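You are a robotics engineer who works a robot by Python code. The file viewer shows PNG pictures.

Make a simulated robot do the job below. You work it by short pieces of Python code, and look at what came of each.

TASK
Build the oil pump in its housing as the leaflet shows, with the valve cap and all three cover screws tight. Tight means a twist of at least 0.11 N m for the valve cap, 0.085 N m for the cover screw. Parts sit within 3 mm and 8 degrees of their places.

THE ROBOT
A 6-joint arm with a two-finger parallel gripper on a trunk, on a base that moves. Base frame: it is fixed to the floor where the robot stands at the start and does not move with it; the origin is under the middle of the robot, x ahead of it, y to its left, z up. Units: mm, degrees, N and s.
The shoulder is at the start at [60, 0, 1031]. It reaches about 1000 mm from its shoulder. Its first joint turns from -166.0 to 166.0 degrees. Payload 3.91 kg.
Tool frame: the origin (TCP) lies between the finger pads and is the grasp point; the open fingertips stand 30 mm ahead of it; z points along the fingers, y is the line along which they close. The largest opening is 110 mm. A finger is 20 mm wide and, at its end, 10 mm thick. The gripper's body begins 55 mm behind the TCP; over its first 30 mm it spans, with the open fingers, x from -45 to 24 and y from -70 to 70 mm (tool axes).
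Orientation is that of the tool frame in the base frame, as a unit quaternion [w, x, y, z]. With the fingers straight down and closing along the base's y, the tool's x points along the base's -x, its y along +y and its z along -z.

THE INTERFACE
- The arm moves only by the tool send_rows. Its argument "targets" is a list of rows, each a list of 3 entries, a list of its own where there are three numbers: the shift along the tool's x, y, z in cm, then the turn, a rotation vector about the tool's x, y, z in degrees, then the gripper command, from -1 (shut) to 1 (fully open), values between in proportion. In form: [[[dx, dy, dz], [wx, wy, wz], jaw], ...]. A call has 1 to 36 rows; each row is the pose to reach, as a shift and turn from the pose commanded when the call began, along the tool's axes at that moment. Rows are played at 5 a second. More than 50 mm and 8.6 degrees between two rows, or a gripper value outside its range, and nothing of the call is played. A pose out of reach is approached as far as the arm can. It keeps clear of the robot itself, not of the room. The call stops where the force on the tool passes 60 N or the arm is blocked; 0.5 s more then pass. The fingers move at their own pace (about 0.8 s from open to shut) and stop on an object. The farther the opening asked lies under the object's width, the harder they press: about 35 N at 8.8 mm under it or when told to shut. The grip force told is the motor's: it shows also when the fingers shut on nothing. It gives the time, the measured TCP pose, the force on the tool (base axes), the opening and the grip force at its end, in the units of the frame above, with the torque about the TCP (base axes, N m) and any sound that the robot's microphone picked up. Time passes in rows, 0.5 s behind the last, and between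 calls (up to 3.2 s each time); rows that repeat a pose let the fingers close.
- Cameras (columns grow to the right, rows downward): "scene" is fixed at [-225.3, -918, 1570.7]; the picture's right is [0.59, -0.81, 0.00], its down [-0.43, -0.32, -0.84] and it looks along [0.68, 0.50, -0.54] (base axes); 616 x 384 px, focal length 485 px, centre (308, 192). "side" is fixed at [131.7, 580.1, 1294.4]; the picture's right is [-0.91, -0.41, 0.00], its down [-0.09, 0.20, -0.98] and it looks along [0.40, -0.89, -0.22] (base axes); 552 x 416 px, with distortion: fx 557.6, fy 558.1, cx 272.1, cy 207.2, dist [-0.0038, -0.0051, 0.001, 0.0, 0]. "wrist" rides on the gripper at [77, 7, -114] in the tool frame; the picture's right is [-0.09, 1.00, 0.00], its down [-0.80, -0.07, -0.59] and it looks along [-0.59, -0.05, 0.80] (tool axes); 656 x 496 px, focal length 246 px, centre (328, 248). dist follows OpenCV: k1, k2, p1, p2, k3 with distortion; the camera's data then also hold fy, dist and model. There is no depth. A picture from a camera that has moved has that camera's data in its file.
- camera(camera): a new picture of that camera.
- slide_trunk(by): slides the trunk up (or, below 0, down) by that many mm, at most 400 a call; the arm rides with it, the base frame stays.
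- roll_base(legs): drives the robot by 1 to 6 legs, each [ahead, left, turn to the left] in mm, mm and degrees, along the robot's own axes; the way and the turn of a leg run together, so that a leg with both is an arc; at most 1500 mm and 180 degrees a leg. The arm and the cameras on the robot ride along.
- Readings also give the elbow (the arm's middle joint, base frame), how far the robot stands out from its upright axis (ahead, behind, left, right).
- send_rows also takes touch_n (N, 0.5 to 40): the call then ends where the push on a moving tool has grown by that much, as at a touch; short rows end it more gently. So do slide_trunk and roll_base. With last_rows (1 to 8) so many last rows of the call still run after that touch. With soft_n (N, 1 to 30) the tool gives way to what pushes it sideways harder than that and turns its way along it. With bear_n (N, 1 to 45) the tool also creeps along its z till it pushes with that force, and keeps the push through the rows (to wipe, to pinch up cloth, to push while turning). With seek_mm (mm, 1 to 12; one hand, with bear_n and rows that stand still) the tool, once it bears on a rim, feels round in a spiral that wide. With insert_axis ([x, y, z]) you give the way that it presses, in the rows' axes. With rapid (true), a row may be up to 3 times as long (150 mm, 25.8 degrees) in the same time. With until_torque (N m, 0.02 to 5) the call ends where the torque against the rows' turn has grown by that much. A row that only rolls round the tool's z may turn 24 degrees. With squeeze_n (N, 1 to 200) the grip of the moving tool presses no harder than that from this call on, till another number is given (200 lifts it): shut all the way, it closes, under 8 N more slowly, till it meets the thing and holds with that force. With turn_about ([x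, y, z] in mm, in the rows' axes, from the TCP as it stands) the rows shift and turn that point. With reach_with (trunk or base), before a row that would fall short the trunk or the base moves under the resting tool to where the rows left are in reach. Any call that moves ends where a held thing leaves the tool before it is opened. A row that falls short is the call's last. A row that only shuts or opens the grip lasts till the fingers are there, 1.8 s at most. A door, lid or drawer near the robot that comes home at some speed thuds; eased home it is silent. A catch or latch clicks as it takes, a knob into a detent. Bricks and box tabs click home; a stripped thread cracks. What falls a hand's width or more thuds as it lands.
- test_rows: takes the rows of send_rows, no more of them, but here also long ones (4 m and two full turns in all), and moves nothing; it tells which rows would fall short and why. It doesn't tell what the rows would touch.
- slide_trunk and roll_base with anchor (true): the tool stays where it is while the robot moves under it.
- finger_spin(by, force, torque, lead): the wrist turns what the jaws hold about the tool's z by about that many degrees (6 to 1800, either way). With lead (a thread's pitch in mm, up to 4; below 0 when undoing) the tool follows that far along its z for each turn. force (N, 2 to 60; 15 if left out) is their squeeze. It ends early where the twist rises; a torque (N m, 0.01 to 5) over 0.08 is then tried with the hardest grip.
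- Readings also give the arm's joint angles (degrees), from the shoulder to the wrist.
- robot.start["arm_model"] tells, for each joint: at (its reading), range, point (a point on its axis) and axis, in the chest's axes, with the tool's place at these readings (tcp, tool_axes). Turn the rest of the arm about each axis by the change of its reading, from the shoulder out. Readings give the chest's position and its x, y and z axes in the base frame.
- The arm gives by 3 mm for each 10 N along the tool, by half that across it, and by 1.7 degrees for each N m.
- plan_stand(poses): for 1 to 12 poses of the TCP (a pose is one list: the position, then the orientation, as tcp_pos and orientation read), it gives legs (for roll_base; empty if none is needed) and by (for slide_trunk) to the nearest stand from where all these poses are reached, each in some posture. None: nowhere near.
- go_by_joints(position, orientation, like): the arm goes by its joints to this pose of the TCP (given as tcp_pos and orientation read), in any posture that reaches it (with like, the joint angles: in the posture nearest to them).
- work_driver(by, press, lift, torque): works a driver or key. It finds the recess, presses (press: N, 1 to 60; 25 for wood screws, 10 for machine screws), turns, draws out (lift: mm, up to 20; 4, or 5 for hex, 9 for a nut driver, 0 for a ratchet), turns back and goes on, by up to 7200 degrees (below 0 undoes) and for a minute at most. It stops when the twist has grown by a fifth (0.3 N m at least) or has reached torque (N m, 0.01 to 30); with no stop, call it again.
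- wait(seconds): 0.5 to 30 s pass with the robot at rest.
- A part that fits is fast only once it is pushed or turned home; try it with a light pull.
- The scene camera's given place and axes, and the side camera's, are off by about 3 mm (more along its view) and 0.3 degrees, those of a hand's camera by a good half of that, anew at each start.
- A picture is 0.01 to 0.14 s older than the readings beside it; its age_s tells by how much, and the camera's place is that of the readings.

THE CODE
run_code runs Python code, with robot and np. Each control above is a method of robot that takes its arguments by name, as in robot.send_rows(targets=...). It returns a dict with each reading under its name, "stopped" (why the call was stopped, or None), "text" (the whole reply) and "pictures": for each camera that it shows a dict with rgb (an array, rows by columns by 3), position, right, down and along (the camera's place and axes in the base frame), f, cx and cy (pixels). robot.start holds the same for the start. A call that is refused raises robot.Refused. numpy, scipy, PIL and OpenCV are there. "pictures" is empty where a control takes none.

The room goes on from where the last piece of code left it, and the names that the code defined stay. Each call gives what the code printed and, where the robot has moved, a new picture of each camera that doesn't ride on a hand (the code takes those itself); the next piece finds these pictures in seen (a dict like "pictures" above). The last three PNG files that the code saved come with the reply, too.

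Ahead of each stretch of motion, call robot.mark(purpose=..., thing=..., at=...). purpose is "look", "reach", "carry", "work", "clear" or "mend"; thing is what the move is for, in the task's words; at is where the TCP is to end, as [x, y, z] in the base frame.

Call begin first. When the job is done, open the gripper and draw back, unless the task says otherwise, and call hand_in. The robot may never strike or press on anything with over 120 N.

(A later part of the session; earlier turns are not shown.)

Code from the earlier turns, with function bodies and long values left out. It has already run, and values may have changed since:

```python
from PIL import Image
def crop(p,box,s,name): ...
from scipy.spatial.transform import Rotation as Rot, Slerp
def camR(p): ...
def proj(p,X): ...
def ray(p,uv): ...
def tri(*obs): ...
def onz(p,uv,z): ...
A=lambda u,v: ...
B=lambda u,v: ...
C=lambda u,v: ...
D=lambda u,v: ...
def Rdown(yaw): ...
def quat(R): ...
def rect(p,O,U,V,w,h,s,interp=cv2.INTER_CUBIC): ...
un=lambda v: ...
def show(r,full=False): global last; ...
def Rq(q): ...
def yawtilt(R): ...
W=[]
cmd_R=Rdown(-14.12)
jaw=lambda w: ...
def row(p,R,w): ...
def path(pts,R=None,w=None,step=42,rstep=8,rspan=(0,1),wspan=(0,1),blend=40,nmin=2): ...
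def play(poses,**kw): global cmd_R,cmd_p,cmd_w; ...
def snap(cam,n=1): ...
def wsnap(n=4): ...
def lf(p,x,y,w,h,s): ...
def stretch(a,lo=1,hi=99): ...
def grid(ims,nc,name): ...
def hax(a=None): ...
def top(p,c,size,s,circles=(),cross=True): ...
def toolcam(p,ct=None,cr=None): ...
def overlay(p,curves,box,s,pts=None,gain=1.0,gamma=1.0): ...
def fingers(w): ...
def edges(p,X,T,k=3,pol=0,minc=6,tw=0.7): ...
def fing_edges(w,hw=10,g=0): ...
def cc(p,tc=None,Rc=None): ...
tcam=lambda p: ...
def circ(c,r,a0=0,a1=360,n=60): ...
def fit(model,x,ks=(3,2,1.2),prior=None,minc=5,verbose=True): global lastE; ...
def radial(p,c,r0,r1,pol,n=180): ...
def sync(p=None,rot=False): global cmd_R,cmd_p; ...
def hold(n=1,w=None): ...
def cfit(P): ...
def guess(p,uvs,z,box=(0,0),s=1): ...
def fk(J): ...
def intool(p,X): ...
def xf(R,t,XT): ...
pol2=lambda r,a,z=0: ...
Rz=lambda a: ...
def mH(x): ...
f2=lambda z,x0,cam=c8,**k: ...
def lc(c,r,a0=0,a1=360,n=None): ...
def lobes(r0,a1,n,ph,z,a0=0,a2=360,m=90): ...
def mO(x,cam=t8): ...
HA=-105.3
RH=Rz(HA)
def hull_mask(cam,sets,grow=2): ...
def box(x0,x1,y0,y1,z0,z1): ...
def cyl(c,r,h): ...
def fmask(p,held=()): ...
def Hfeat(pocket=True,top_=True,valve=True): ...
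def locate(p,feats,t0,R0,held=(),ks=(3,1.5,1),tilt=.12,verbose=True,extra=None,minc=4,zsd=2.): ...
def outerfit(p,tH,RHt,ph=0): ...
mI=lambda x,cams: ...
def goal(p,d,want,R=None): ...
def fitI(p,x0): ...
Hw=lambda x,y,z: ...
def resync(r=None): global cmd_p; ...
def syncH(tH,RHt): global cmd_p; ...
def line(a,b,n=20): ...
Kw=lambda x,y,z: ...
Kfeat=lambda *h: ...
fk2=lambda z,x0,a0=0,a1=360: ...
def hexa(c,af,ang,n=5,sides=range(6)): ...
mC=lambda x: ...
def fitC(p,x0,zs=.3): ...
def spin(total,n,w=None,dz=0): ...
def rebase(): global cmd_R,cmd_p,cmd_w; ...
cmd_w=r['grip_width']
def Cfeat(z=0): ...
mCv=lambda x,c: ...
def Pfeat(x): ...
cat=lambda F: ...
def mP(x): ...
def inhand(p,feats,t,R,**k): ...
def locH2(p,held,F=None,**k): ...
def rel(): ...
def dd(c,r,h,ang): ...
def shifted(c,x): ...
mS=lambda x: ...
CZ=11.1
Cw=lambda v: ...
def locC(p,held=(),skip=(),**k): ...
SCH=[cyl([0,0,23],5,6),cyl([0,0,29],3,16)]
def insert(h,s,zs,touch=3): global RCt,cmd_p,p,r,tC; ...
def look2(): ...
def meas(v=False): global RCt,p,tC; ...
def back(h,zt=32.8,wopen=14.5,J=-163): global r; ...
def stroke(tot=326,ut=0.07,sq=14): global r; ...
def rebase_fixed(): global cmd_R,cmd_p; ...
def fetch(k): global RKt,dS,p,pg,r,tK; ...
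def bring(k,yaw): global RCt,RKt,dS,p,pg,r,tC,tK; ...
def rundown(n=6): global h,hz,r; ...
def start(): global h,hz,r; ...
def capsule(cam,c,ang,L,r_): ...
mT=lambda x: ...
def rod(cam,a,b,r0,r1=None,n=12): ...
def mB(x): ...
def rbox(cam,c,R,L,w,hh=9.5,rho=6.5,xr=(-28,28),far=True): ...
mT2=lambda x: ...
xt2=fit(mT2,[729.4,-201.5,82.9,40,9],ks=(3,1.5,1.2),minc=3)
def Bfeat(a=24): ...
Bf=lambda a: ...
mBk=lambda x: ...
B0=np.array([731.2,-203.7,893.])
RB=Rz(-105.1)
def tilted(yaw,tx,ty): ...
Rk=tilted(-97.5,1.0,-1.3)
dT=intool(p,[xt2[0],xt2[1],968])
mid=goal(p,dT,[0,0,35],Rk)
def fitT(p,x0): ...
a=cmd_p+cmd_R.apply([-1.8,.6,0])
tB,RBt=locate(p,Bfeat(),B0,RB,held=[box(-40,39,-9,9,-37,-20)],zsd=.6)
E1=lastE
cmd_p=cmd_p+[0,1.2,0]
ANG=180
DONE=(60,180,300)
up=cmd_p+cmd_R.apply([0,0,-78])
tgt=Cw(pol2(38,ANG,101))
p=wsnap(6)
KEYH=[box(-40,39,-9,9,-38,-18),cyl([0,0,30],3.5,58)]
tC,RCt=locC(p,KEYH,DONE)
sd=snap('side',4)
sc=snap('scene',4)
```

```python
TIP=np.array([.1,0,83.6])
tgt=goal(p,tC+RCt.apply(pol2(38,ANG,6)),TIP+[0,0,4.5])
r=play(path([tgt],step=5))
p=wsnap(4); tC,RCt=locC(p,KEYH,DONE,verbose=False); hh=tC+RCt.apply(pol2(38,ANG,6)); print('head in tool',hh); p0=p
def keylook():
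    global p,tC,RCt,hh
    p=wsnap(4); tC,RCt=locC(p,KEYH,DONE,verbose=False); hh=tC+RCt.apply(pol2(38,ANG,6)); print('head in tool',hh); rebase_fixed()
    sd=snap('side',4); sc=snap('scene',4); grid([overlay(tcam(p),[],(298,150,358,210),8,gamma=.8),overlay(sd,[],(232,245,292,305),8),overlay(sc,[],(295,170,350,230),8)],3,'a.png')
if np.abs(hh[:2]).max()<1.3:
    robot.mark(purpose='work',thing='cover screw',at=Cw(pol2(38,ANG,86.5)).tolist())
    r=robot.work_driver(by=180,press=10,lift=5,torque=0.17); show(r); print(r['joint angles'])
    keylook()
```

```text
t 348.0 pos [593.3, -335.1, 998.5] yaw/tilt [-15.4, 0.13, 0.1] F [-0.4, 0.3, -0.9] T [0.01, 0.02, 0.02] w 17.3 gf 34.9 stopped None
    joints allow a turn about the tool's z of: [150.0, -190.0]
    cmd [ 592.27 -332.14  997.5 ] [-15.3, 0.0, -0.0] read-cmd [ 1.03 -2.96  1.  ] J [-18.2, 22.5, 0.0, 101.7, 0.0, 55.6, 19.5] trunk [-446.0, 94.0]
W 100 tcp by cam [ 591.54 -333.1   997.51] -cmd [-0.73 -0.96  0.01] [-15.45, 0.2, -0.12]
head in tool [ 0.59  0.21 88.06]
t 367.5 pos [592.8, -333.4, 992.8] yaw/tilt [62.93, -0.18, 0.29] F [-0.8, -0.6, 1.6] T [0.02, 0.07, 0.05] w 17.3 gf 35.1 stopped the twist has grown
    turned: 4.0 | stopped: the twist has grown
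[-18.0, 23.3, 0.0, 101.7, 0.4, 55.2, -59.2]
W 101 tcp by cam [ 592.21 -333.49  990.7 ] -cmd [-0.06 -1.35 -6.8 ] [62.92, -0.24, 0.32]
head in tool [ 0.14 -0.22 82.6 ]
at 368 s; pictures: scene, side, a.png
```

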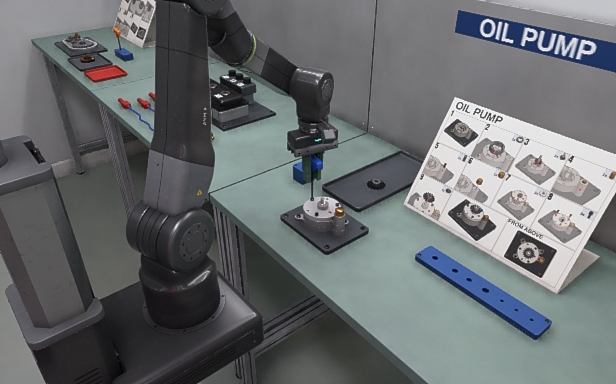

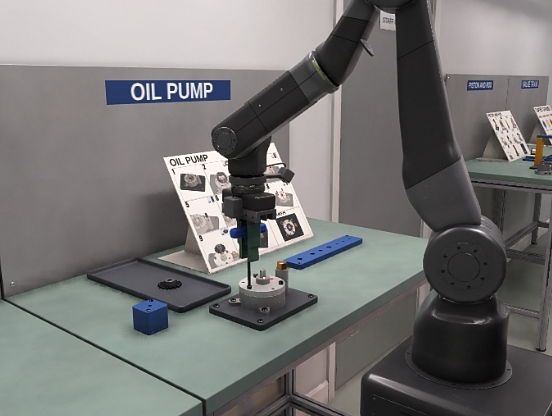

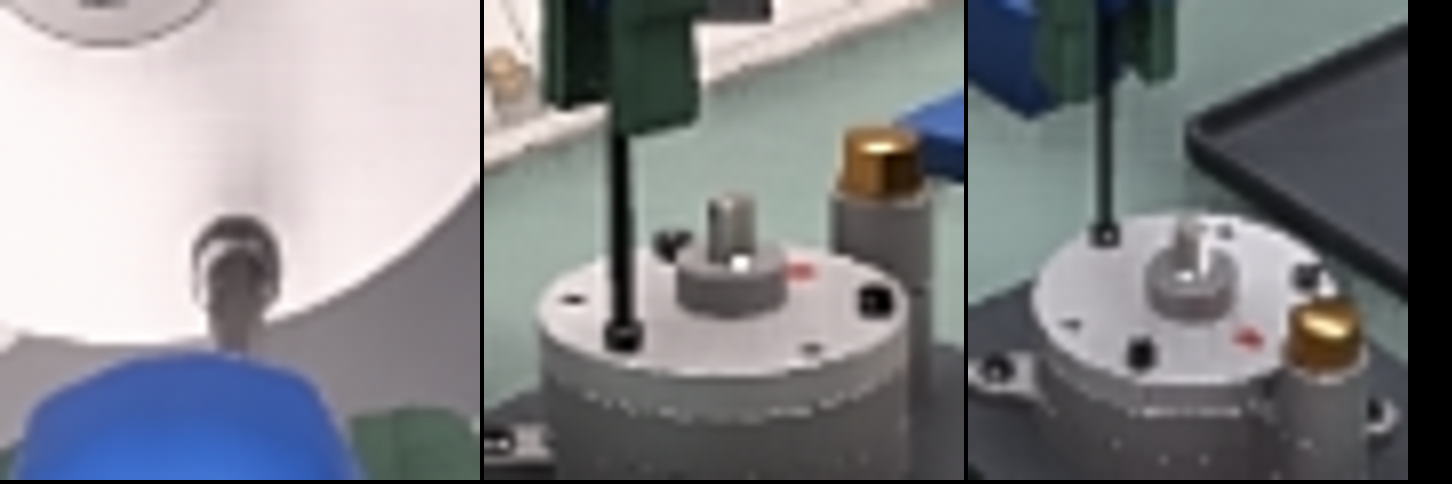

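```python
def nextscrew(a,bow):
    global ANG,r,p,tC,RCt,hh
    ANG=a; tgt=Cw(pol2(38,ANG,6+89.5))
    robot.mark(purpose='carry',thing='hex key',at=tgt.tolist())
    z=tgt[2]+8; m=(cmd_p+tgt)/2+RH.apply(bow); m[2]=z+1
    r=play(path([[cmd_p[0],cmd_p[1],z],m,[tgt[0],tgt[1],z],tgt],R=yawtilt(cmd_R)[0],step=16,blend=6,rspan=(.15,.8)))
    p=wsnap(4); tC,RCt=locC(p,KEYH,DONE,verbose=False); hh=tC+RCt.apply(pol2(38,ANG,6)); print('head in tool',hh)
    Image.fromarray(overlay(tcam(p),[lc([0,0,84.5],2.9)[0]],(298,150,358,210),8,gamma=.8)).save('b.png')
    if np.linalg.norm(hh[:2])>1.4 or not 87.5<hh[2]<94:
        r=play(path([goal(p,hh,[0,0,89])],step=5))
        p=wsnap(4); tC,RCt=locC(p,KEYH,DONE,verbose=False); hh=tC+RCt.apply(pol2(38,ANG,6)); print('head in tool',hh)
def tighten():
    global r
    robot.mark(purpose='work',thing='cover screw',at=Cw(pol2(38,ANG,88.5)).tolist())
    r=robot.work_driver(by=120,press=10,lift=5,torque=0.17); show(r); print(r['joint angles'])
    keylook()
nextscrew(300,[-3,-5,0])
xT=fitT(p,np.array([-.3,0,-28,0.]))
if np.linalg.norm(hh[:2])<=1.4 and abs(xT[0])<.6: tighten()
```

```text
t 369.4 pos [544.9, -379.3, 998.9] yaw/tilt [62.93, 0.1, 0.06] F [1.1, 0.0, 0.1] T [-0.02, 0.0, 0.01] w 17.3 gf 34.8 stopped None
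    joints allow a turn about the tool's z of: [230.0, -100.0]
    cmd [ 545.23 -379.35  998.2 ] [62.92, 0.0, -0.0] read-cmd [-0.33  0.05  0.7 ] J [-11.0, 18.0, 0.0, 107.7, 0.0, 54.1, -66.0] trunk [-446.0, 94.0]
W 102 tcp by cam [ 545.26 -381.06  998.7 ] -cmd [ 0.03 -1.72  0.5 ] [62.92, 0.09, 0.03]
head in tool [-0.41 -0.37 89.45]
fit [ -0.27   1.05 -28.13  -2.4 ] sd [0.06 0.08 0.09 0.22] rms 0.31 n 46
t 387.2 pos [545.1, -380.1, 991.6] yaw/tilt [3.9, -0.24, 0.45] F [-1.2, 0.0, 0.6] T [0.01, 0.09, 0.03] w 17.3 gf 35.1 stopped the twist has grown
    turned: 4.0 | stopped: the twist has grown
[-10.8, 19.2, 0.0, 107.6, 0.4, 53.6, -7.4]
W 103 tcp by cam [ 546.26 -380.35  991.56] -cmd [ 1.03 -1.   -6.64] [3.78, -0.32, 0.33]
head in tool [ 0.04 -0.17 83.2 ]
at 387 s; pictures: scene, side, b.png, a.png
```

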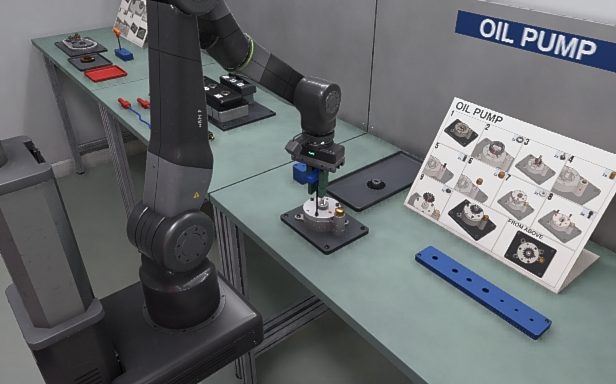

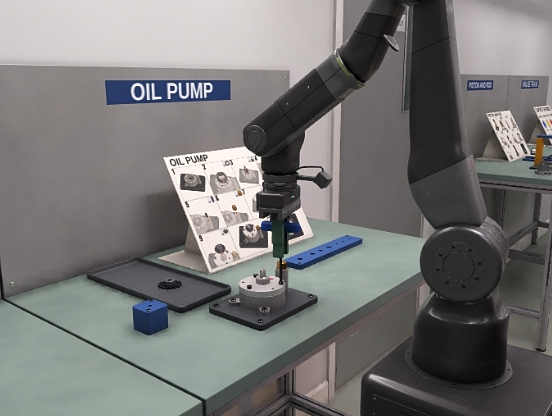

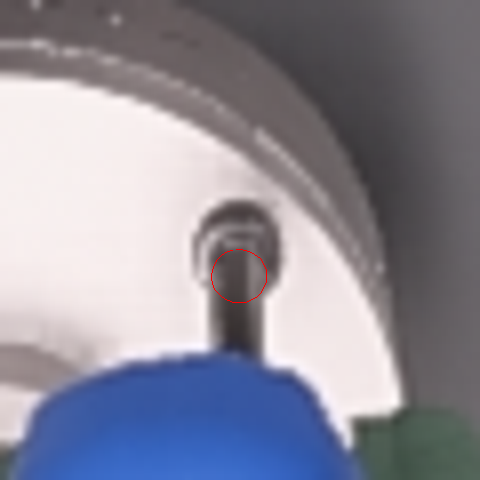

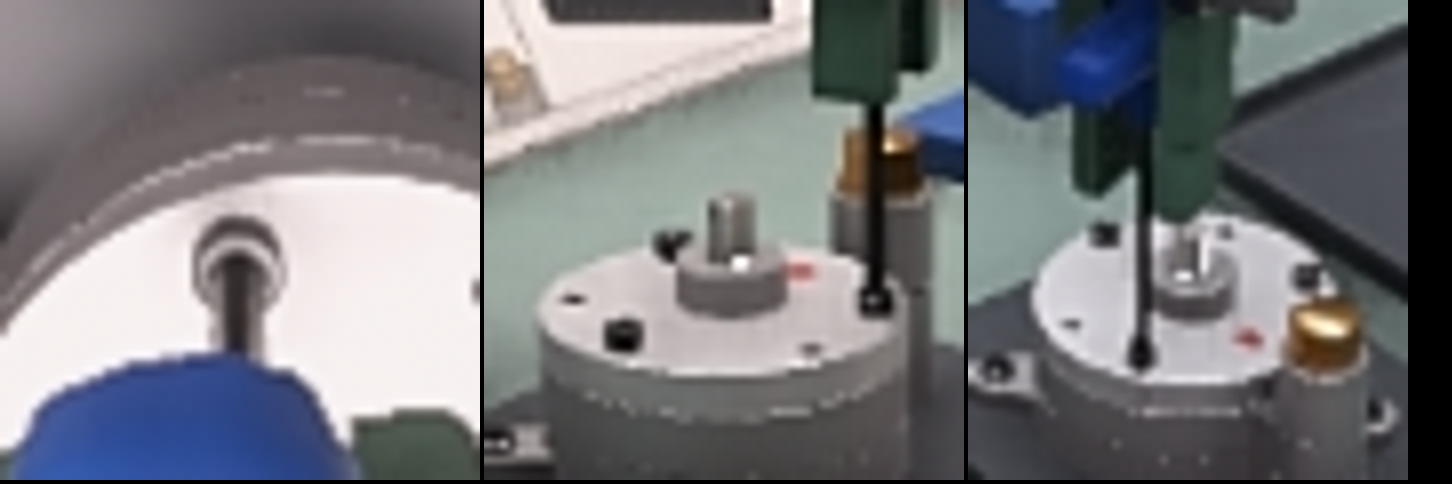

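```python
nextscrew(60,[7,0,0])
xT=fitT(p,np.array([-.3,0,-28,0.]))
if np.linalg.norm(hh[:2])<=1.4 and abs(xT[0])<.7: tighten()
```

```text
t 389.3 pos [611.3, -397.9, 998.4] yaw/tilt [3.9, -0.11, -0.0] F [0.4, 0.6, -1.1] T [-0.01, -0.02, -0.01] w 17.3 gf 34.7 stopped None
    joints allow a turn about the tool's z of: [180.0, -160.0]
    cmd [ 608.77 -396.51  998.2 ] [3.78, -0.0, -0.0] read-cmd [ 2.53 -1.39  0.2 ] J [-9.1, 25.6, 0.0, 96.9, 0.0, 57.5, -8.9] trunk [-446.0, 94.0]
W 104 tcp by cam [ 609.85 -397.2   998.8 ] -cmd [ 1.08 -0.68  0.6 ] [3.82, -0.07, 0.08]
head in tool [ 0.75  0.81 89.37]
fit [ -0.23   1.27 -28.12  -2.9 ] sd [0.06 0.08 0.09 0.22] rms 0.34 n 43
t 425.4 pos [611.4, -397.2, 991.5] yaw/tilt [15.52, -0.87, 0.46] F [-1.6, 1.2, 1.0] T [0.05, 0.13, -0.01] w 17.3 gf 35.1 stopped the twist has grown
    turned: 4.0 | stopped: the twist has grown
[-9.0, 26.7, 0.0, 96.6, 0.4, 57.7, -20.9]
W 105 tcp by cam [ 610.2  -397.32  991.74] -cmd [ 1.42 -0.81 -6.46] [15.61, -0.97, 0.45]
head in tool [ 0.05  0.14 82.86]
at 425 s; pictures: scene, side, b.png, a.png
```

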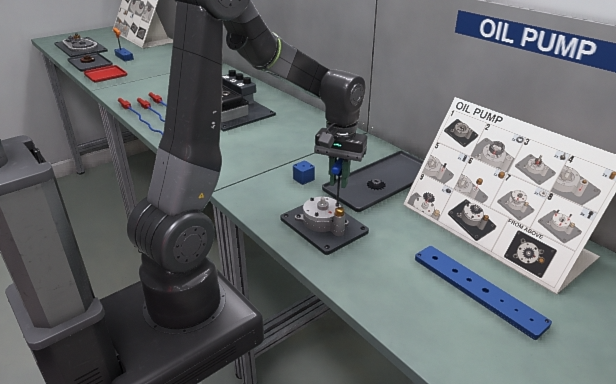

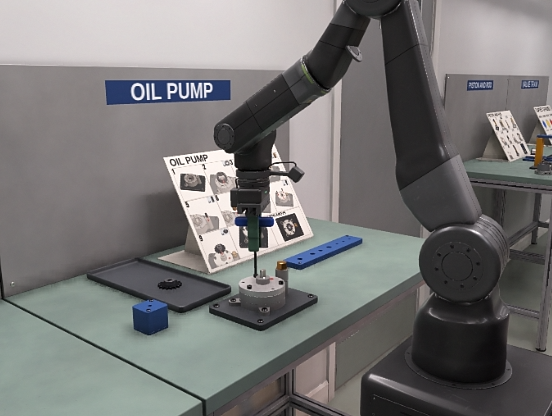

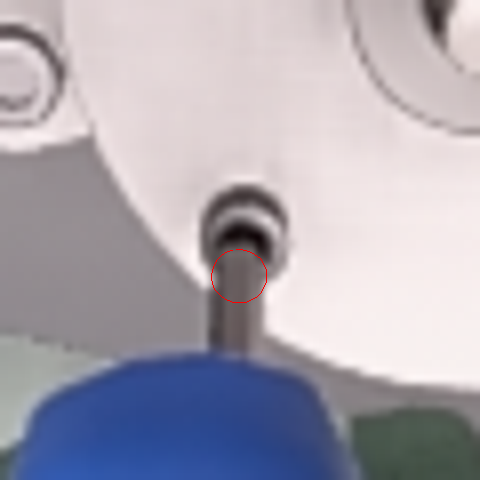

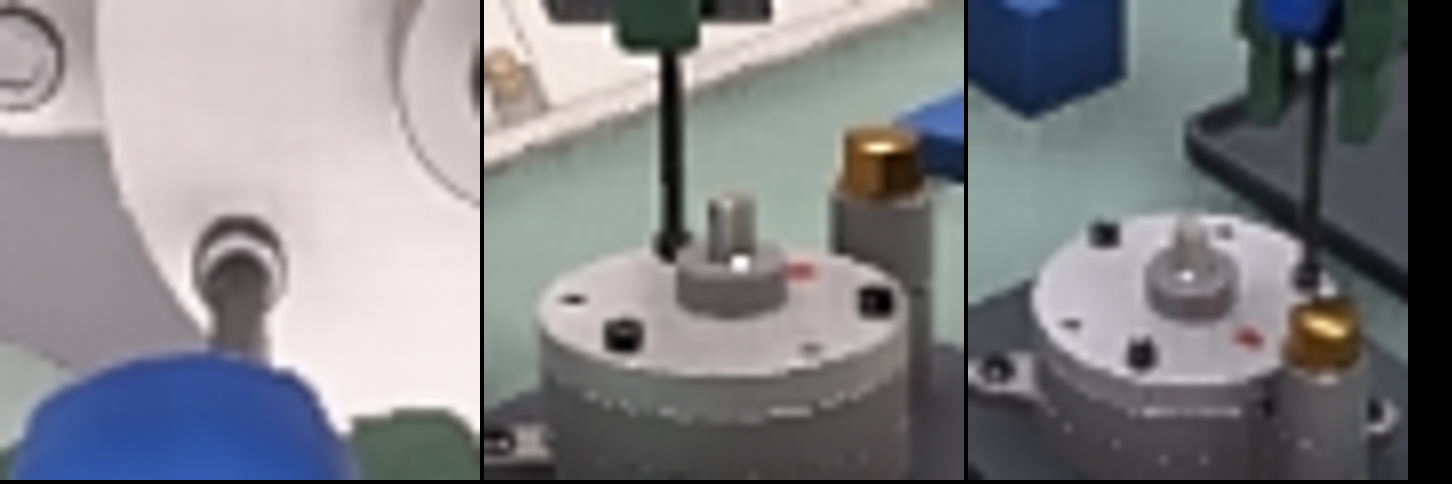

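```python
B0=np.array([731.0,-203.2,893.2])
robot.mark(purpose='carry',thing='hex key',at=(B0+[0,0,47.5]).tolist())
r=play(path([cmd_p+[0,0,22],B0+[0,0,112],B0+[0,0,93]],R=-97.5,step=30,blend=14,rspan=(.07,.96)))
p=wsnap(6)
tB,RBt=locate(p,Bfeat(),B0,RB,held=KEYH,zsd=.6); print('hole',tB); E1=lastE
xh_=fit(lambda x:[(tcam(p),*xf(RBt,tB,lc([x[0],x[1],0],x[2],90,280,20)),0)],[0,0,3.7],ks=(1.5,1.2),minc=3)
Image.fromarray(overlay(tcam(p),[lc(tB,3.7)[0],lc([0,0,85.5],2.9)[0]],(288,135,368,215),11,pts=E1,gamma=.7)).save('a.png')
```

```text
t 430.6 pos [731.3, -202.9, 987.3] yaw/tilt [-97.38, 0.24, -0.1] F [-0.2, -0.1, -0.6] T [0.03, 0.02, 0.0] w 17.3 gf 34.6 stopped None
    joints allow a turn about the tool's z of: [50.0, -280.0]
    cmd [ 731.  -203.2  986.2] [-97.5, 0.0, -0.0] read-cmd [0.3 0.3 1.1] J [-31.0, 39.0, 0.0, 77.0, -0.2, 63.6, 114.4] trunk [-446.0, 94.0]
W 106 tcp by cam [ 730.22 -202.81  987.08] -cmd [-0.78  0.39  0.88] [-97.52, 0.27, -0.2]
fit [ 0.39 -0.18 93.19 -0.01  0.01 -0.  ] sd [0.1  0.04 0.32 0.12 0.12 0.14] rms 0.16 n 57
  world [ 730.52 -202.72  893.89] by cmd [ 730.87 -202.79  893.01]  tcp in thing frame [ 0.15 -0.28 93.19] tool z [0.13 0.32] tool y ang -82.41
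hole [ 0.39 -0.18 93.19]
fit [-0.19 -0.02  3.4 ] sd [0.14 0.07 0.09] rms 0.06 n 20
at 431 s; pictures: scene, side, a.png
```

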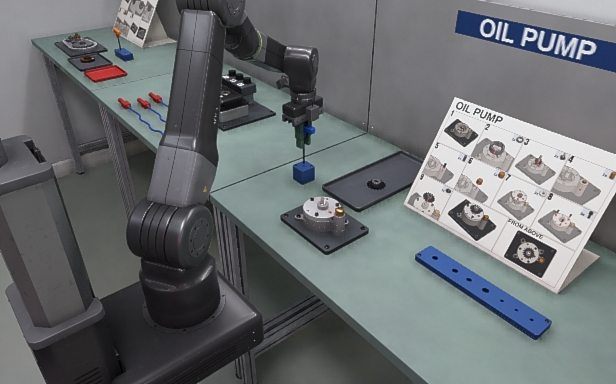

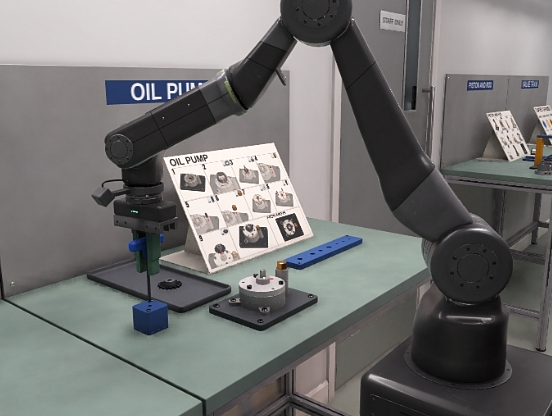

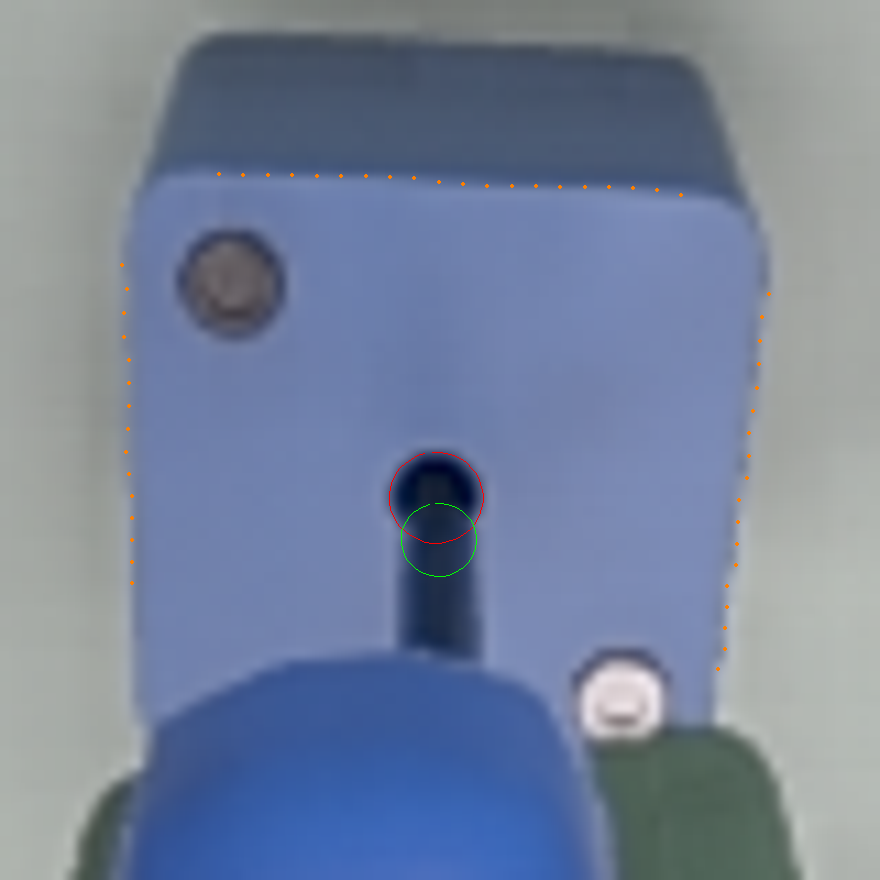

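```python
a=cmd_p+cmd_R.apply([.25,-.1,0]); z0=cmd_p[2]; b0=tB[2]
r=play([(a+[0,0,-z],cmd_R,0) for z in (2.5,5.5,7.5,9.5,13,17.5,22,26.5,31,35.5,40,43.5,45.6)],touch_n=4)
p=wsnap(4); tB,RBt=locate(p,Bfeat(),B0,RB,held=KEYH,zsd=.6); print('hole',tB)
if r['stopped']: cmd_p[2]=z0-(b0-tB[2])
Image.fromarray(overlay(tcam(p),[lc(tB,3.7)[0]],(268,135,388,255),6,gamma=.7)).save('a.png')
# sprocket from earlier pictures
def Sfeat(): return [lc([0,0,0],11.8),dd([0,0,0],6.4,4.3,0)]
for i in (2,6):
    xsp=fit(lambda x:[(cc(W[i]),*xf(Rz(x[2]),[x[0],x[1],871],f),0) for f in (lc([0,0,0],11.8,150,390,30),dd([0,0,0],x[3],x[4],0))],[816,-391,HA,6.3,4.2],ks=(2,1.2))
Image.fromarray(top(cc(W[6]),[xsp[0],xsp[1],871],60,10)).save('b.png')
```

```text
t 433.6 pos [730.6, -202.7, 940.7] yaw/tilt [-97.38, 0.24, -0.1] F [-1.2, -0.3, -0.8] T [0.0, 0.0, -0.02] w 17.3 gf 35.1 stopped None
    joints allow a turn about the tool's z of: [50.0, -280.0]
    cmd [ 730.93 -202.94  940.6 ] [-97.5, 0.0, -0.0] read-cmd [-0.33  0.24  0.1 ] J [-31.1, 42.7, 0.0, 79.5, -0.3, 57.5, 114.5] trunk [-446.0, 94.0]
W 107 tcp by cam [ 729.96 -203.64  940.94] -cmd [-0.98 -0.7   0.34] [-97.44, 0.28, -0.25]
fit [-0.16  0.38 47.08 -0.    0.01  0.  ] sd [0.11 0.06 0.3  0.12 0.12 0.15] rms 0.13 n 39
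  world [ 730.55 -204.05  893.87] by cmd [ 731.29 -203.15  893.52]  tcp in thing frame [-0.25 -0.68 47.08] tool z [0.17 0.34] tool y ang -82.34
hole [-0.16  0.38 47.08]
fit [ 816.99 -391.26  -93.81    5.66    3.91] sd [0.08 0.08 3.05 0.1  0.12] rms 0.09 n 66
fit [ 815.79 -391.02  -94.62    6.02    3.95] sd [0.05 0.04 1.72 0.06 0.07] rms 0.12 n 66
at 434 s; pictures: scene, side, a.png, b.png
```

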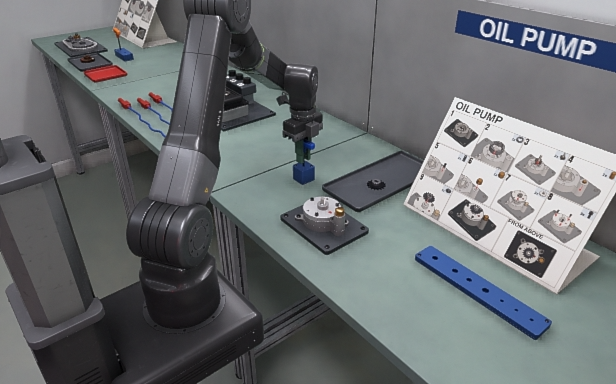

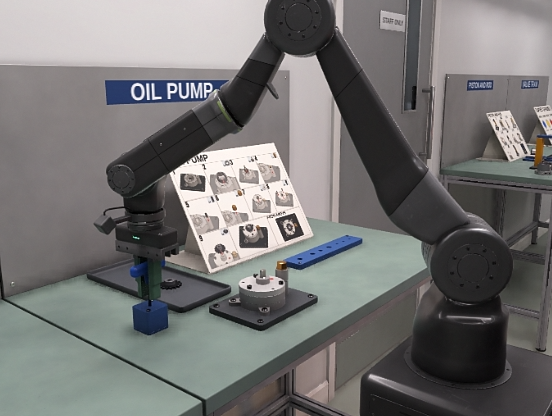

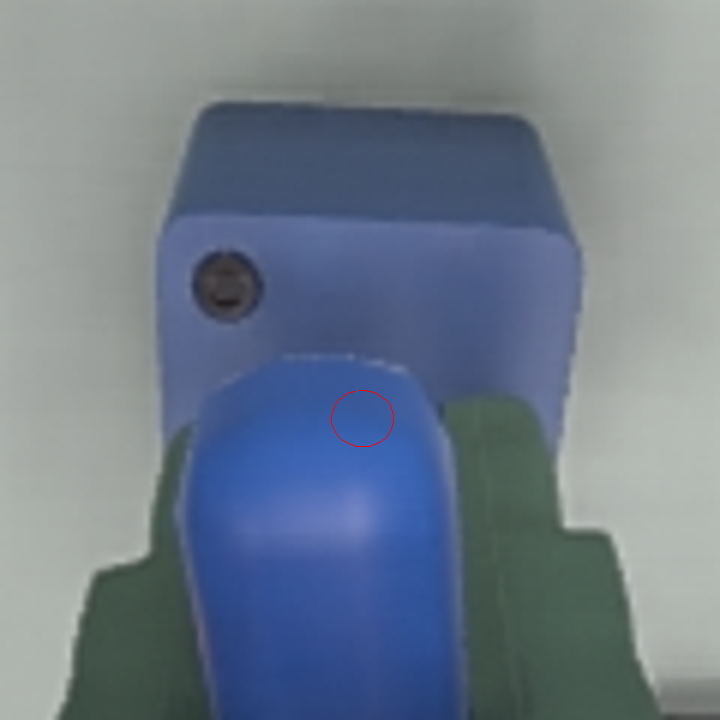

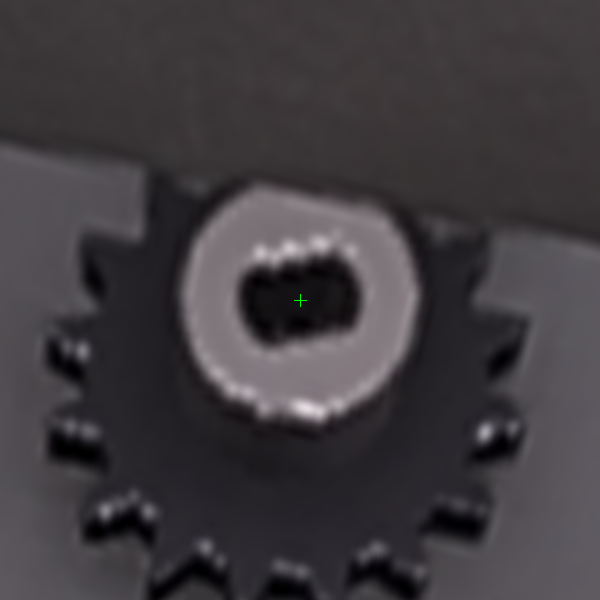

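```python
robot.mark(purpose='clear',thing='hex key',at=(cmd_p+[0,0,80]).tolist())
r=play(hold(1,34))
S0=np.array([816.,-391.,871.])
robot.mark(purpose='reach',thing='sprocket',at=(S0+[0,0,22]).tolist())
r=play(path([cmd_p+[0,0,96],[770,-270,1020],S0+[0,0,75],S0+[0,0,44]],R=-94,step=38,blend=24,rspan=(.3,.9)))
p=wsnap(8); cs=cc(p)
xsp=fit(lambda x:[(cs,*xf(Rz(x[2]),[x[0],x[1],871],f),0) for f in (lc([0,0,0],x[5]),dd([0,0,0],x[3],x[4],0))],[816,-391,-94,6.2,4.1,11.8],ks=(3,1.5,1.2))
print(intool(p,[xsp[0],xsp[1],871]))
grid([overlay(cs,[],(285,155,380,250),7,gamma=.6),np.clip(255*(top(cs,[xsp[0],xsp[1],860],66,10)/255.)**.6,0,255).astype(np.uint8)],2,'a.png')
```

```text
t 434.4 pos [731.1, -202.7, 940.7] yaw/tilt [-97.38, 0.15, -0.17] F [0.0, 1.1, -0.3] T [-0.03, 0.01, -0.02] w 34.3 gf 0.0 stopped None
    mean force: [0.15, -0.12, -0.3] | joints allow a turn about the tool's z of: [50.0, -280.0]
    cmd [ 730.93 -202.94  940.6 ] [-97.5, 0.0, -0.0] read-cmd [0.17 0.24 0.1 ] J [-31.1, 42.8, 0.0, 79.3, -0.3, 57.7, 114.5] trunk [-446.0, 94.0]
t 437.2 pos [816.7, -393.0, 916.0] yaw/tilt [-94.05, 0.16, -0.17] F [0.0, -0.3, 0.0] T [-0.03, -0.02, -0.01] w 34.3 gf 0.0 stopped None
    joints allow a turn about the tool's z of: [80.0, -260.0]
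    cmd [ 816. -391.  915.] [-94.0, 0.0, 0.0] read-cmd [ 0.7 -2.   1. ] J [-11.2, 53.8, 0.0, 62.2, -0.1, 63.8, 91.3] trunk [-446.0, 94.0]
W 108 tcp by cam [ 817.13 -392.66  915.58] -cmd [ 1.13 -1.66  0.58] [-94.14, 0.13, -0.08]
code52:6: RuntimeWarning: invalid value encountered in arcsin
  a=np.degrees(np.arcsin(h/r)); L=np.sqrt(r*r-h*h)*.75
code52:6: RuntimeWarning: invalid value encountered in sqrt
  a=np.degrees(np.arcsin(h/r)); L=np.sqrt(r*r-h*h)*.75
fit [ 816.6  -391.64 -106.1     7.95    5.09   12.89] sd [0.11 0.07 2.46 0.11 0.13 0.1 ] rms 0.29 n 25
[ 1.04 -0.72 44.58]
at 437 s; pictures: scene, side, a.png
```

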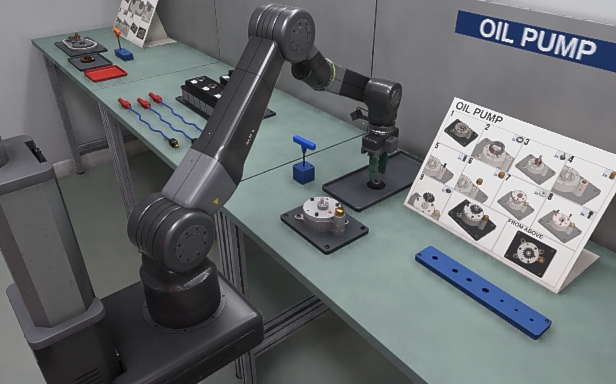

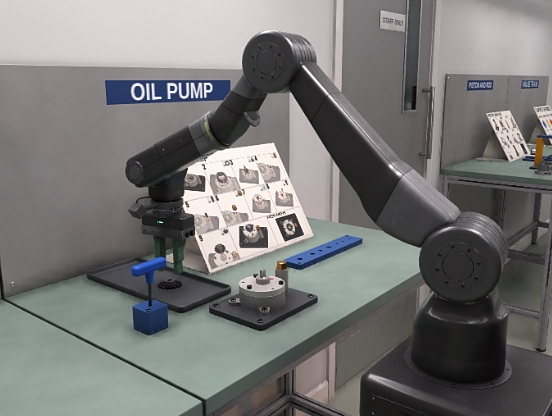

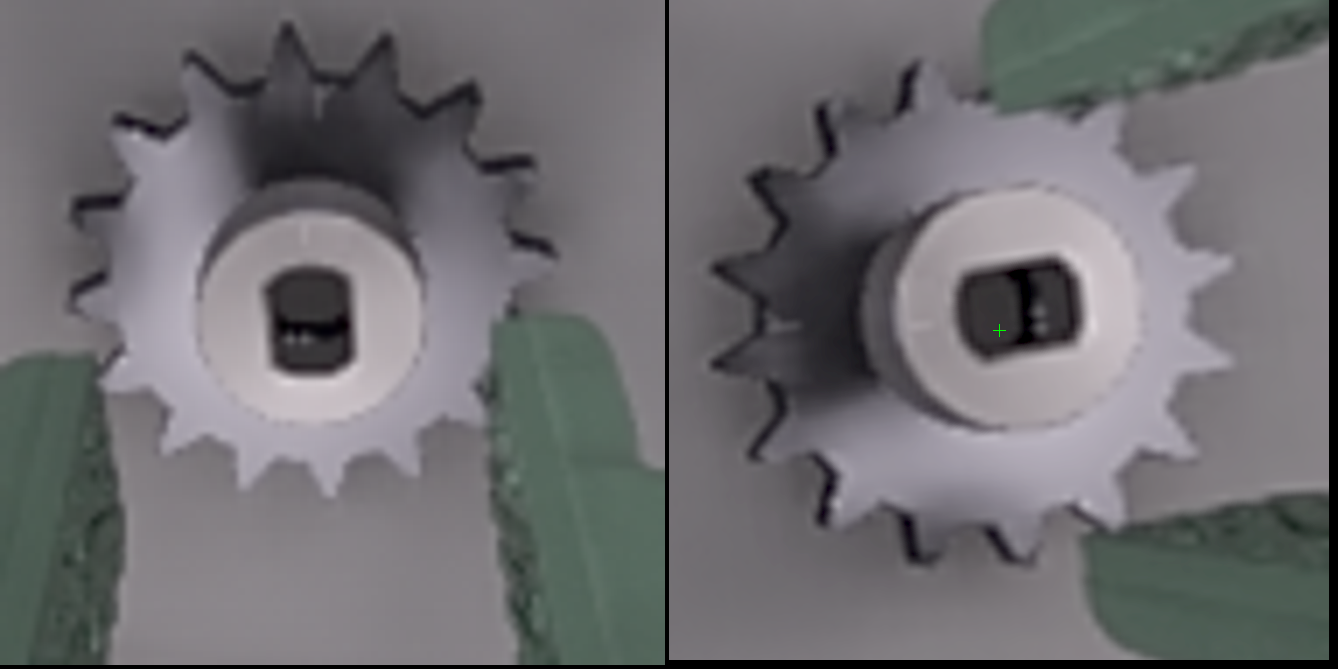

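```python
c=guess(cs,[(199,318),(310,211),(423,315),(310,423)],871,(285,155),7); print(c)
xsp=fit(lambda x:[(cs,*xf(Rz(x[2]),[x[0],x[1],871],f),0) for f in (lc([0,0,0],x[5]),dd([0,0,0],x[3],x[4],0))],[c[0],c[1],-94,6.2,4.2,11.7],ks=(1.2,1.2))
def teeth(z,r1,r0,w1,w0,ks=range(16),n=4):
    F=[]
    for k in ks:
        for g in(-1,1): F.append(xf(Rz(22.5*k),np.zeros(3),line([r0,g*w0,z],[r1,g*w1,z],n)))
    return cat(F)
mSp=lambda x:[(cs,*xf(Rz(x[0]),[xsp[0],xsp[1],871],teeth(x[1],24.5,22,x[2],x[3],(-2,-1,0,1))),0)]
xte=fit(mSp,[-94,-11,.7,1.9],ks=(1.5,1.2))
xz=fit(lambda x:[(cc(W[i]),*xf(Rz(-94),x[:3],lc([0,0,0],x[3],*a)),0) for i,a in ((2,(0,360)),(3,(150,390)),(6,(150,390)),(108,(0,360)))],[816.5,-390.8,870.5,11.8],ks=(3,2))
for i in (67,83,99):
    t_,R_=locC(W[i],SCH if i<90 else KEYH,DONE,verbose=False)
    fit(lambda x:[(tcam(W[i]),*xf(R_,t_,dd([x[0],x[1],37.9-CZ],5.95,3.99,x[2])),0)],[3,0,0],ks=(1.5,1.2))
Image.fromarray(overlay(cs,[xf(Rz(xsp[2]),[xsp[0],xsp[1],871],lc([0,0,0],xsp[5]))[0]],(285,155,380,250),10,gamma=.6,pts=proj(cs,xf(Rz(xte[0]),[xsp[0],xsp[1],871],teeth(xte[1],24.5,22,xte[2],xte[3]))[0]))).save('a.png')
```

```text
(np.float64(818.956233467813), np.float64(-388.81745832702734), np.float64(11.308637685079953))
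fit [ 818.86 -388.9   -94.53    6.12    4.38   11.34] sd [0.04 0.03 1.23 0.05 0.05 0.04] rms 0.18 n 73
fit [-93.58  -8.28   0.81   1.71] sd [0.1  0.21 0.08 0.08] rms 0.09 n 32
fit [ 818.29 -392.09  867.67   11.99] sd [0.09 0.07 0.16 0.04] rms 0.32 n 112
fit [ 2.68  0.03 -3.03] sd [0.05 0.04 1.42] rms 0.19 n 35
fit [ 2.64 -0.35  1.44] sd [0.04 0.04 1.15] rms 0.22 n 32
fit [ 2.69 -0.24 -2.09] sd [0.06 0.06 1.72] rms 0.25 n 36
at 437 s; pictures: a.png
```

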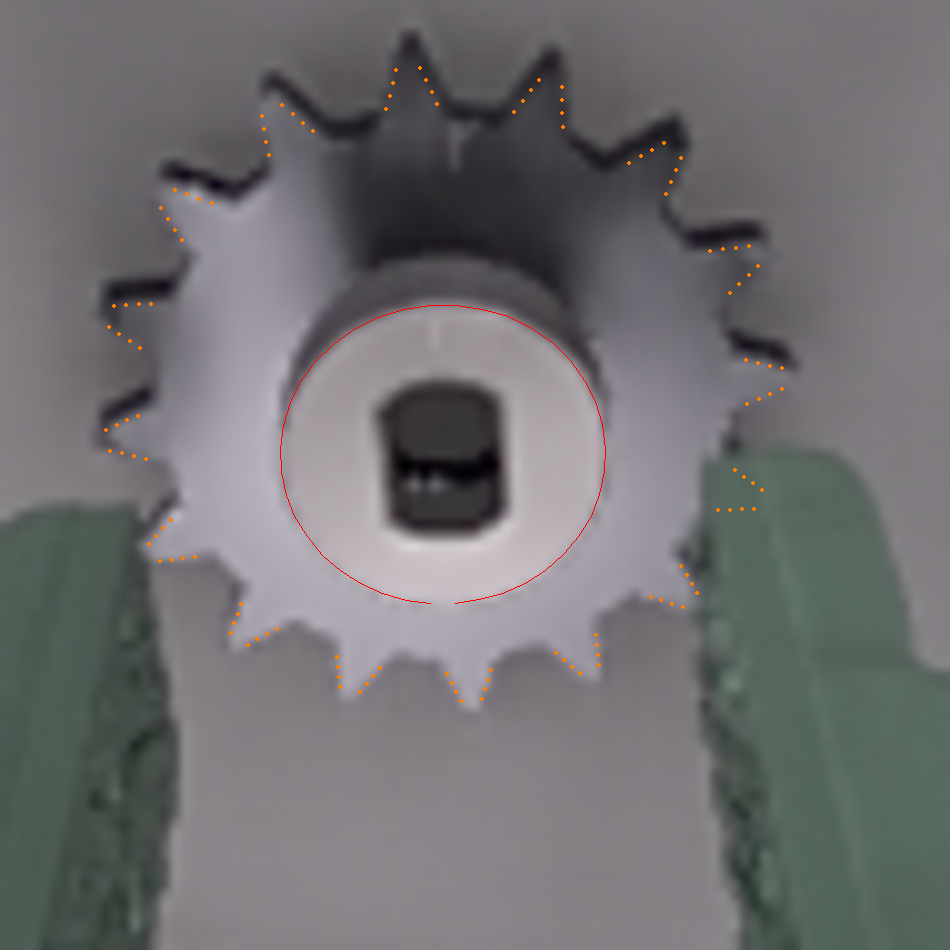

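```python
S0=onz(cs,proj(cs,[xsp[0],xsp[1],871])[0],867.7); RS=Rz(-93.6); k_=160.9/157.6
Sfeat=lambda:[lc([0,0,0],11.34*k_),dd([0,0,0],6.12*k_,4.38*k_,0),teeth(-8.28*k_,24.5*k_,22*k_,.81*k_,1.71*k_,(-3,-2,-1,0,1,2,3))]
tgt=goal(p,intool(p,S0),[0,0,23.8]); print(S0,tgt)
r=play(path([tgt+[0,0,13],tgt],R=-93.6,step=12,blend=8),touch_n=4)
p=wsnap(4); tS,RSt=locate(p,Sfeat(),S0,RS,ks=(2,1.2,1),zsd=.3)
im1=overlay(tcam(p),[xf(RSt,tS,Sfeat()[0])[0]],(280,170,380,270),7,gamma=.6,pts=lastE); Image.fromarray(im1).save('b.png')
if r['stopped'] is None and np.abs(tS[:2]).max()<2 and len(lastE)>60:
    r=play(hold(1,0),squeeze_n=200); p=wsnap(4); tS,RSt=inhand(p,Sfeat(),tS*[1,0,1],RSt,ks=(1.5,1.2,1),zsd=.3)
    if 21<r['grip_width']<25:
        tgt=Cw([2.8+tS[0],-.1,37.9-CZ+tS[2]+12+7])
        robot.mark(purpose='carry',thing='sprocket',at=(tgt-[0,0,20]).tolist())
        r=play(path([cmd_p+[0,0,70],tgt+[0,0,15],tgt],R=-105.4,step=36,blend=35,rspan=(.1,.9)))
        p=wsnap(6); tS,RSt=inhand(p,Sfeat(),tS,RSt,ks=(1.5,1.2,1),zsd=.3,tilt=1); E2=lastE
        SPH=[cyl(tS+[0,0,8],26.5,4)]
        tC,RCt=locC(p,SPH,DONE); print('sprocket bottom in cover frame',RCt.inv().apply(tS+RSt.apply([0,0,-12])-tC),(RCt.inv()*RSt).as_rotvec(degrees=True))
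        Image.fromarray(overlay(tcam(p),[],(250,100,410,270),6,gamma=.8,pts=np.r_[lastE,E2])).save('a.png')
        sd=snap('side',4); sc=snap('scene',4); grid([overlay(sd,[],(228,240,302,305),9),overlay(sc,[],(288,170,360,235),9)],2,'c.png')
```

```text
[ 818.64 -390.46  867.7 ] [ 817.51 -388.79  890.92]
t 438.5 pos [817.7, -388.7, 891.3] yaw/tilt [-93.65, -0.09, -0.24] F [-0.1, 0.0, -1.0] T [-0.02, -0.02, -0.01] w 34.3 gf 0.0 stopped None
    joints allow a turn about the tool's z of: [80.0, -260.0]
    cmd [ 817.51 -388.79  890.92] [-93.6, 0.0, 0.0] read-cmd [0.19 0.09 0.38] J [-11.6, 55.8, 0.0, 62.6, -0.2, 61.4, 91.2] trunk [-446.0, 94.0]
W 109 tcp by cam [ 816.92 -388.56  892.4 ] -cmd [-0.59  0.24  1.48] [-93.68, 0.08, -0.23]
fit [-2.33 -0.44 24.38  0.01  0.05 -0.28] sd [0.14 0.03 0.23 0.12 0.11 0.12] rms 0.21 n 106
  world [ 816.37 -390.95  868.02] by cmd [ 816.92 -391.09  866.53]  tcp in thing frame [-2.45  0.4  24.37] tool z [0.28 0.08] tool y ang -89.8
at 439 s; pictures: scene, side, b.png
```

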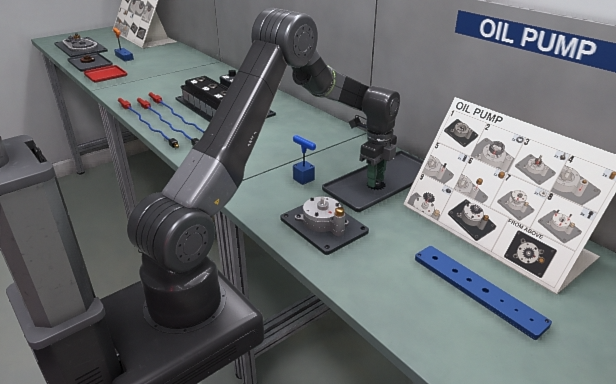

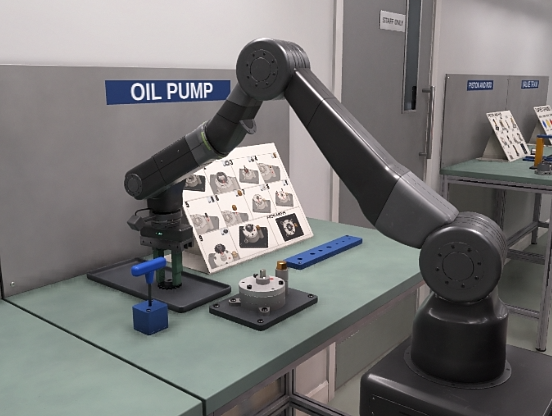

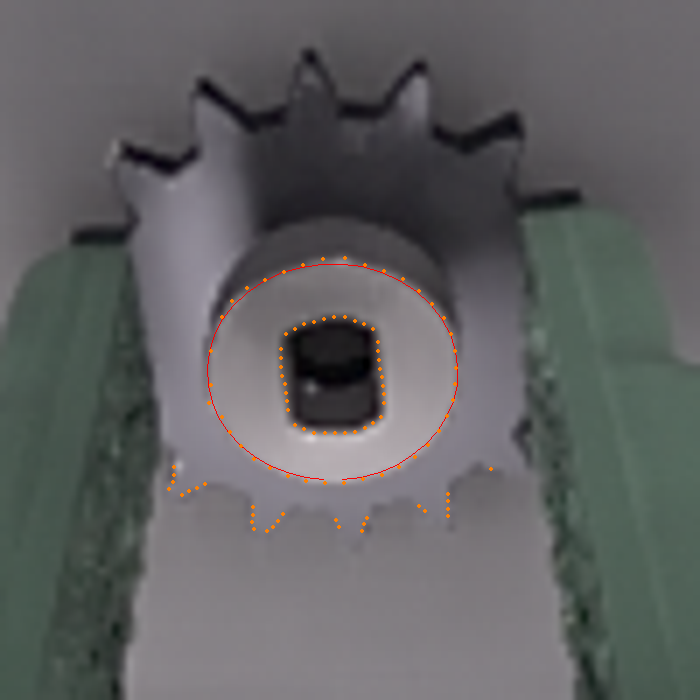

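```python
a=cmd_p+cmd_R.apply([-1.7,-.3,0])
r=play([(a,cmd_R,cmd_w),(a,cmd_R,0)],squeeze_n=200); p=wsnap(4); tS,RSt=inhand(p,Sfeat(),np.array([-.7,0,24.3]),RSt,ks=(2,1.2,1),zsd=.3)
Image.fromarray(overlay(tcam(p),[xf(RSt,tS,Sfeat()[0])[0]],(280,170,380,270),6,gamma=.6,pts=lastE)).save('b.png')
if 21<r['grip_width']<25 and len(lastE)>55:
    tgt=Cw([2.8+tS[0],-.1,37.9-CZ+tS[2]+12+7])
    robot.mark(purpose='carry',thing='sprocket',at=(tgt-[0,0,20]).tolist())
    r=play(path([cmd_p+[0,0,70],tgt+[0,0,15],tgt],R=-105.4,step=36,blend=35,rspan=(.1,.9)))
    p=wsnap(6); tS,RSt=inhand(p,Sfeat(),tS,RSt,ks=(1.5,1.2,1),zsd=.3,tilt=1); E2=lastE
    SPH=[cyl(tS+[0,0,8],26.5,4)]
    tC,RCt=locC(p,SPH,DONE); print('sprocket bottom in cover frame',RCt.inv().apply(tS+RSt.apply([0,0,-12])-tC),(RCt.inv()*RSt).as_rotvec(degrees=True))
    Image.fromarray(overlay(tcam(p),[],(250,100,410,270),6,gamma=.8,pts=np.r_[lastE,E2])).save('a.png')
    sd=snap('side',4); sc=snap('scene',4); grid([overlay(sd,[],(228,240,302,305),9),overlay(sc,[],(288,170,360,235),9)],2,'c.png')
```

```text
t 439.4 pos [817.2, -390.8, 893.3] yaw/tilt [-93.56, 0.41, 0.23] F [0.7, 0.5, -0.2] T [0.0, -0.02, 0.01] w 22.6 gf 34.9 stopped None
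    joints allow a turn about the tool's z of: [80.0, -260.0]
    cmd [ 817.1  -390.47  890.92] [-93.6, 0.0, 0.0] read-cmd [ 0.1  -0.33  2.38] J [-11.4, 55.5, 0.0, 63.0, 0.2, 60.9, 90.8] trunk [-446.0, 94.0]
W 110 tcp by cam [ 816.99 -390.07  892.68] -cmd [-0.11  0.4   1.77] [-93.56, 0.43, 0.02]
fit [-0.44 -0.02 24.12  0.   -0.01 -0.1 ] sd [0.15 0.04 0.24 0.12 0.11 0.12] rms 0.19 n 91
  world [ 817.13 -390.5   868.56] by cmd [ 817.06 -390.91  866.79]  tcp in thing frame [-0.56 -0.02 24.12] tool z [0.27 0.08] tool y ang -89.7
t 442.8 pos [581.4, -373.8, 971.5] yaw/tilt [-105.11, 0.39, -0.13] F [0.6, -0.7, -1.6] T [-0.02, -0.01, -0.01] w 22.6 gf 35.1 stopped None
    joints allow a turn about the tool's z of: [70.0, -270.0]
    cmd [ 581.25 -371.84  972.62] [-105.4, -0.0, -0.0] read-cmd [ 0.15 -1.96 -1.12] J [-12.4, 24.6, 0.0, 104.3, -0.1, 50.6, 103.4] trunk [-446.0, 94.0]
W 111 tcp by cam [ 581.47 -372.18  970.7 ] -cmd [ 0.22 -0.34 -1.93] [-105.08, 0.43, -0.08]
fit [-0.13  0.06 23.6   0.23 -0.94  0.22] sd [0.15 0.04 0.26 0.48 0.28 0.15] rms 0.20 n 81
  world [ 581.67 -372.34  947.1 ] by cmd [ 581.27 -371.97  949.02]  tcp in thing frame [ 0.15  0.   23.6 ] tool z [-0.67 -0.15] tool y ang -89.92
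fit [ 3.68 -0.52 68.83 -0.09 -0.07  0.06] sd [0.03 0.03 0.08 0.04 0.05 0.03] rms 0.16 n 209
  world [ 582.45 -368.58  901.87] by cmd [ 581.73 -368.15  903.79]  tcp in thing frame [ 3.81 -0.12 68.83] tool z [-0.11  0.53] tool y ang -90.02
sprocket bottom in cover frame [ 4.01  0.3  33.23] [ 0.67 -0.56 -0.1 ]
at 443 s; pictures: scene, side, b.png, a.png, c.png
```

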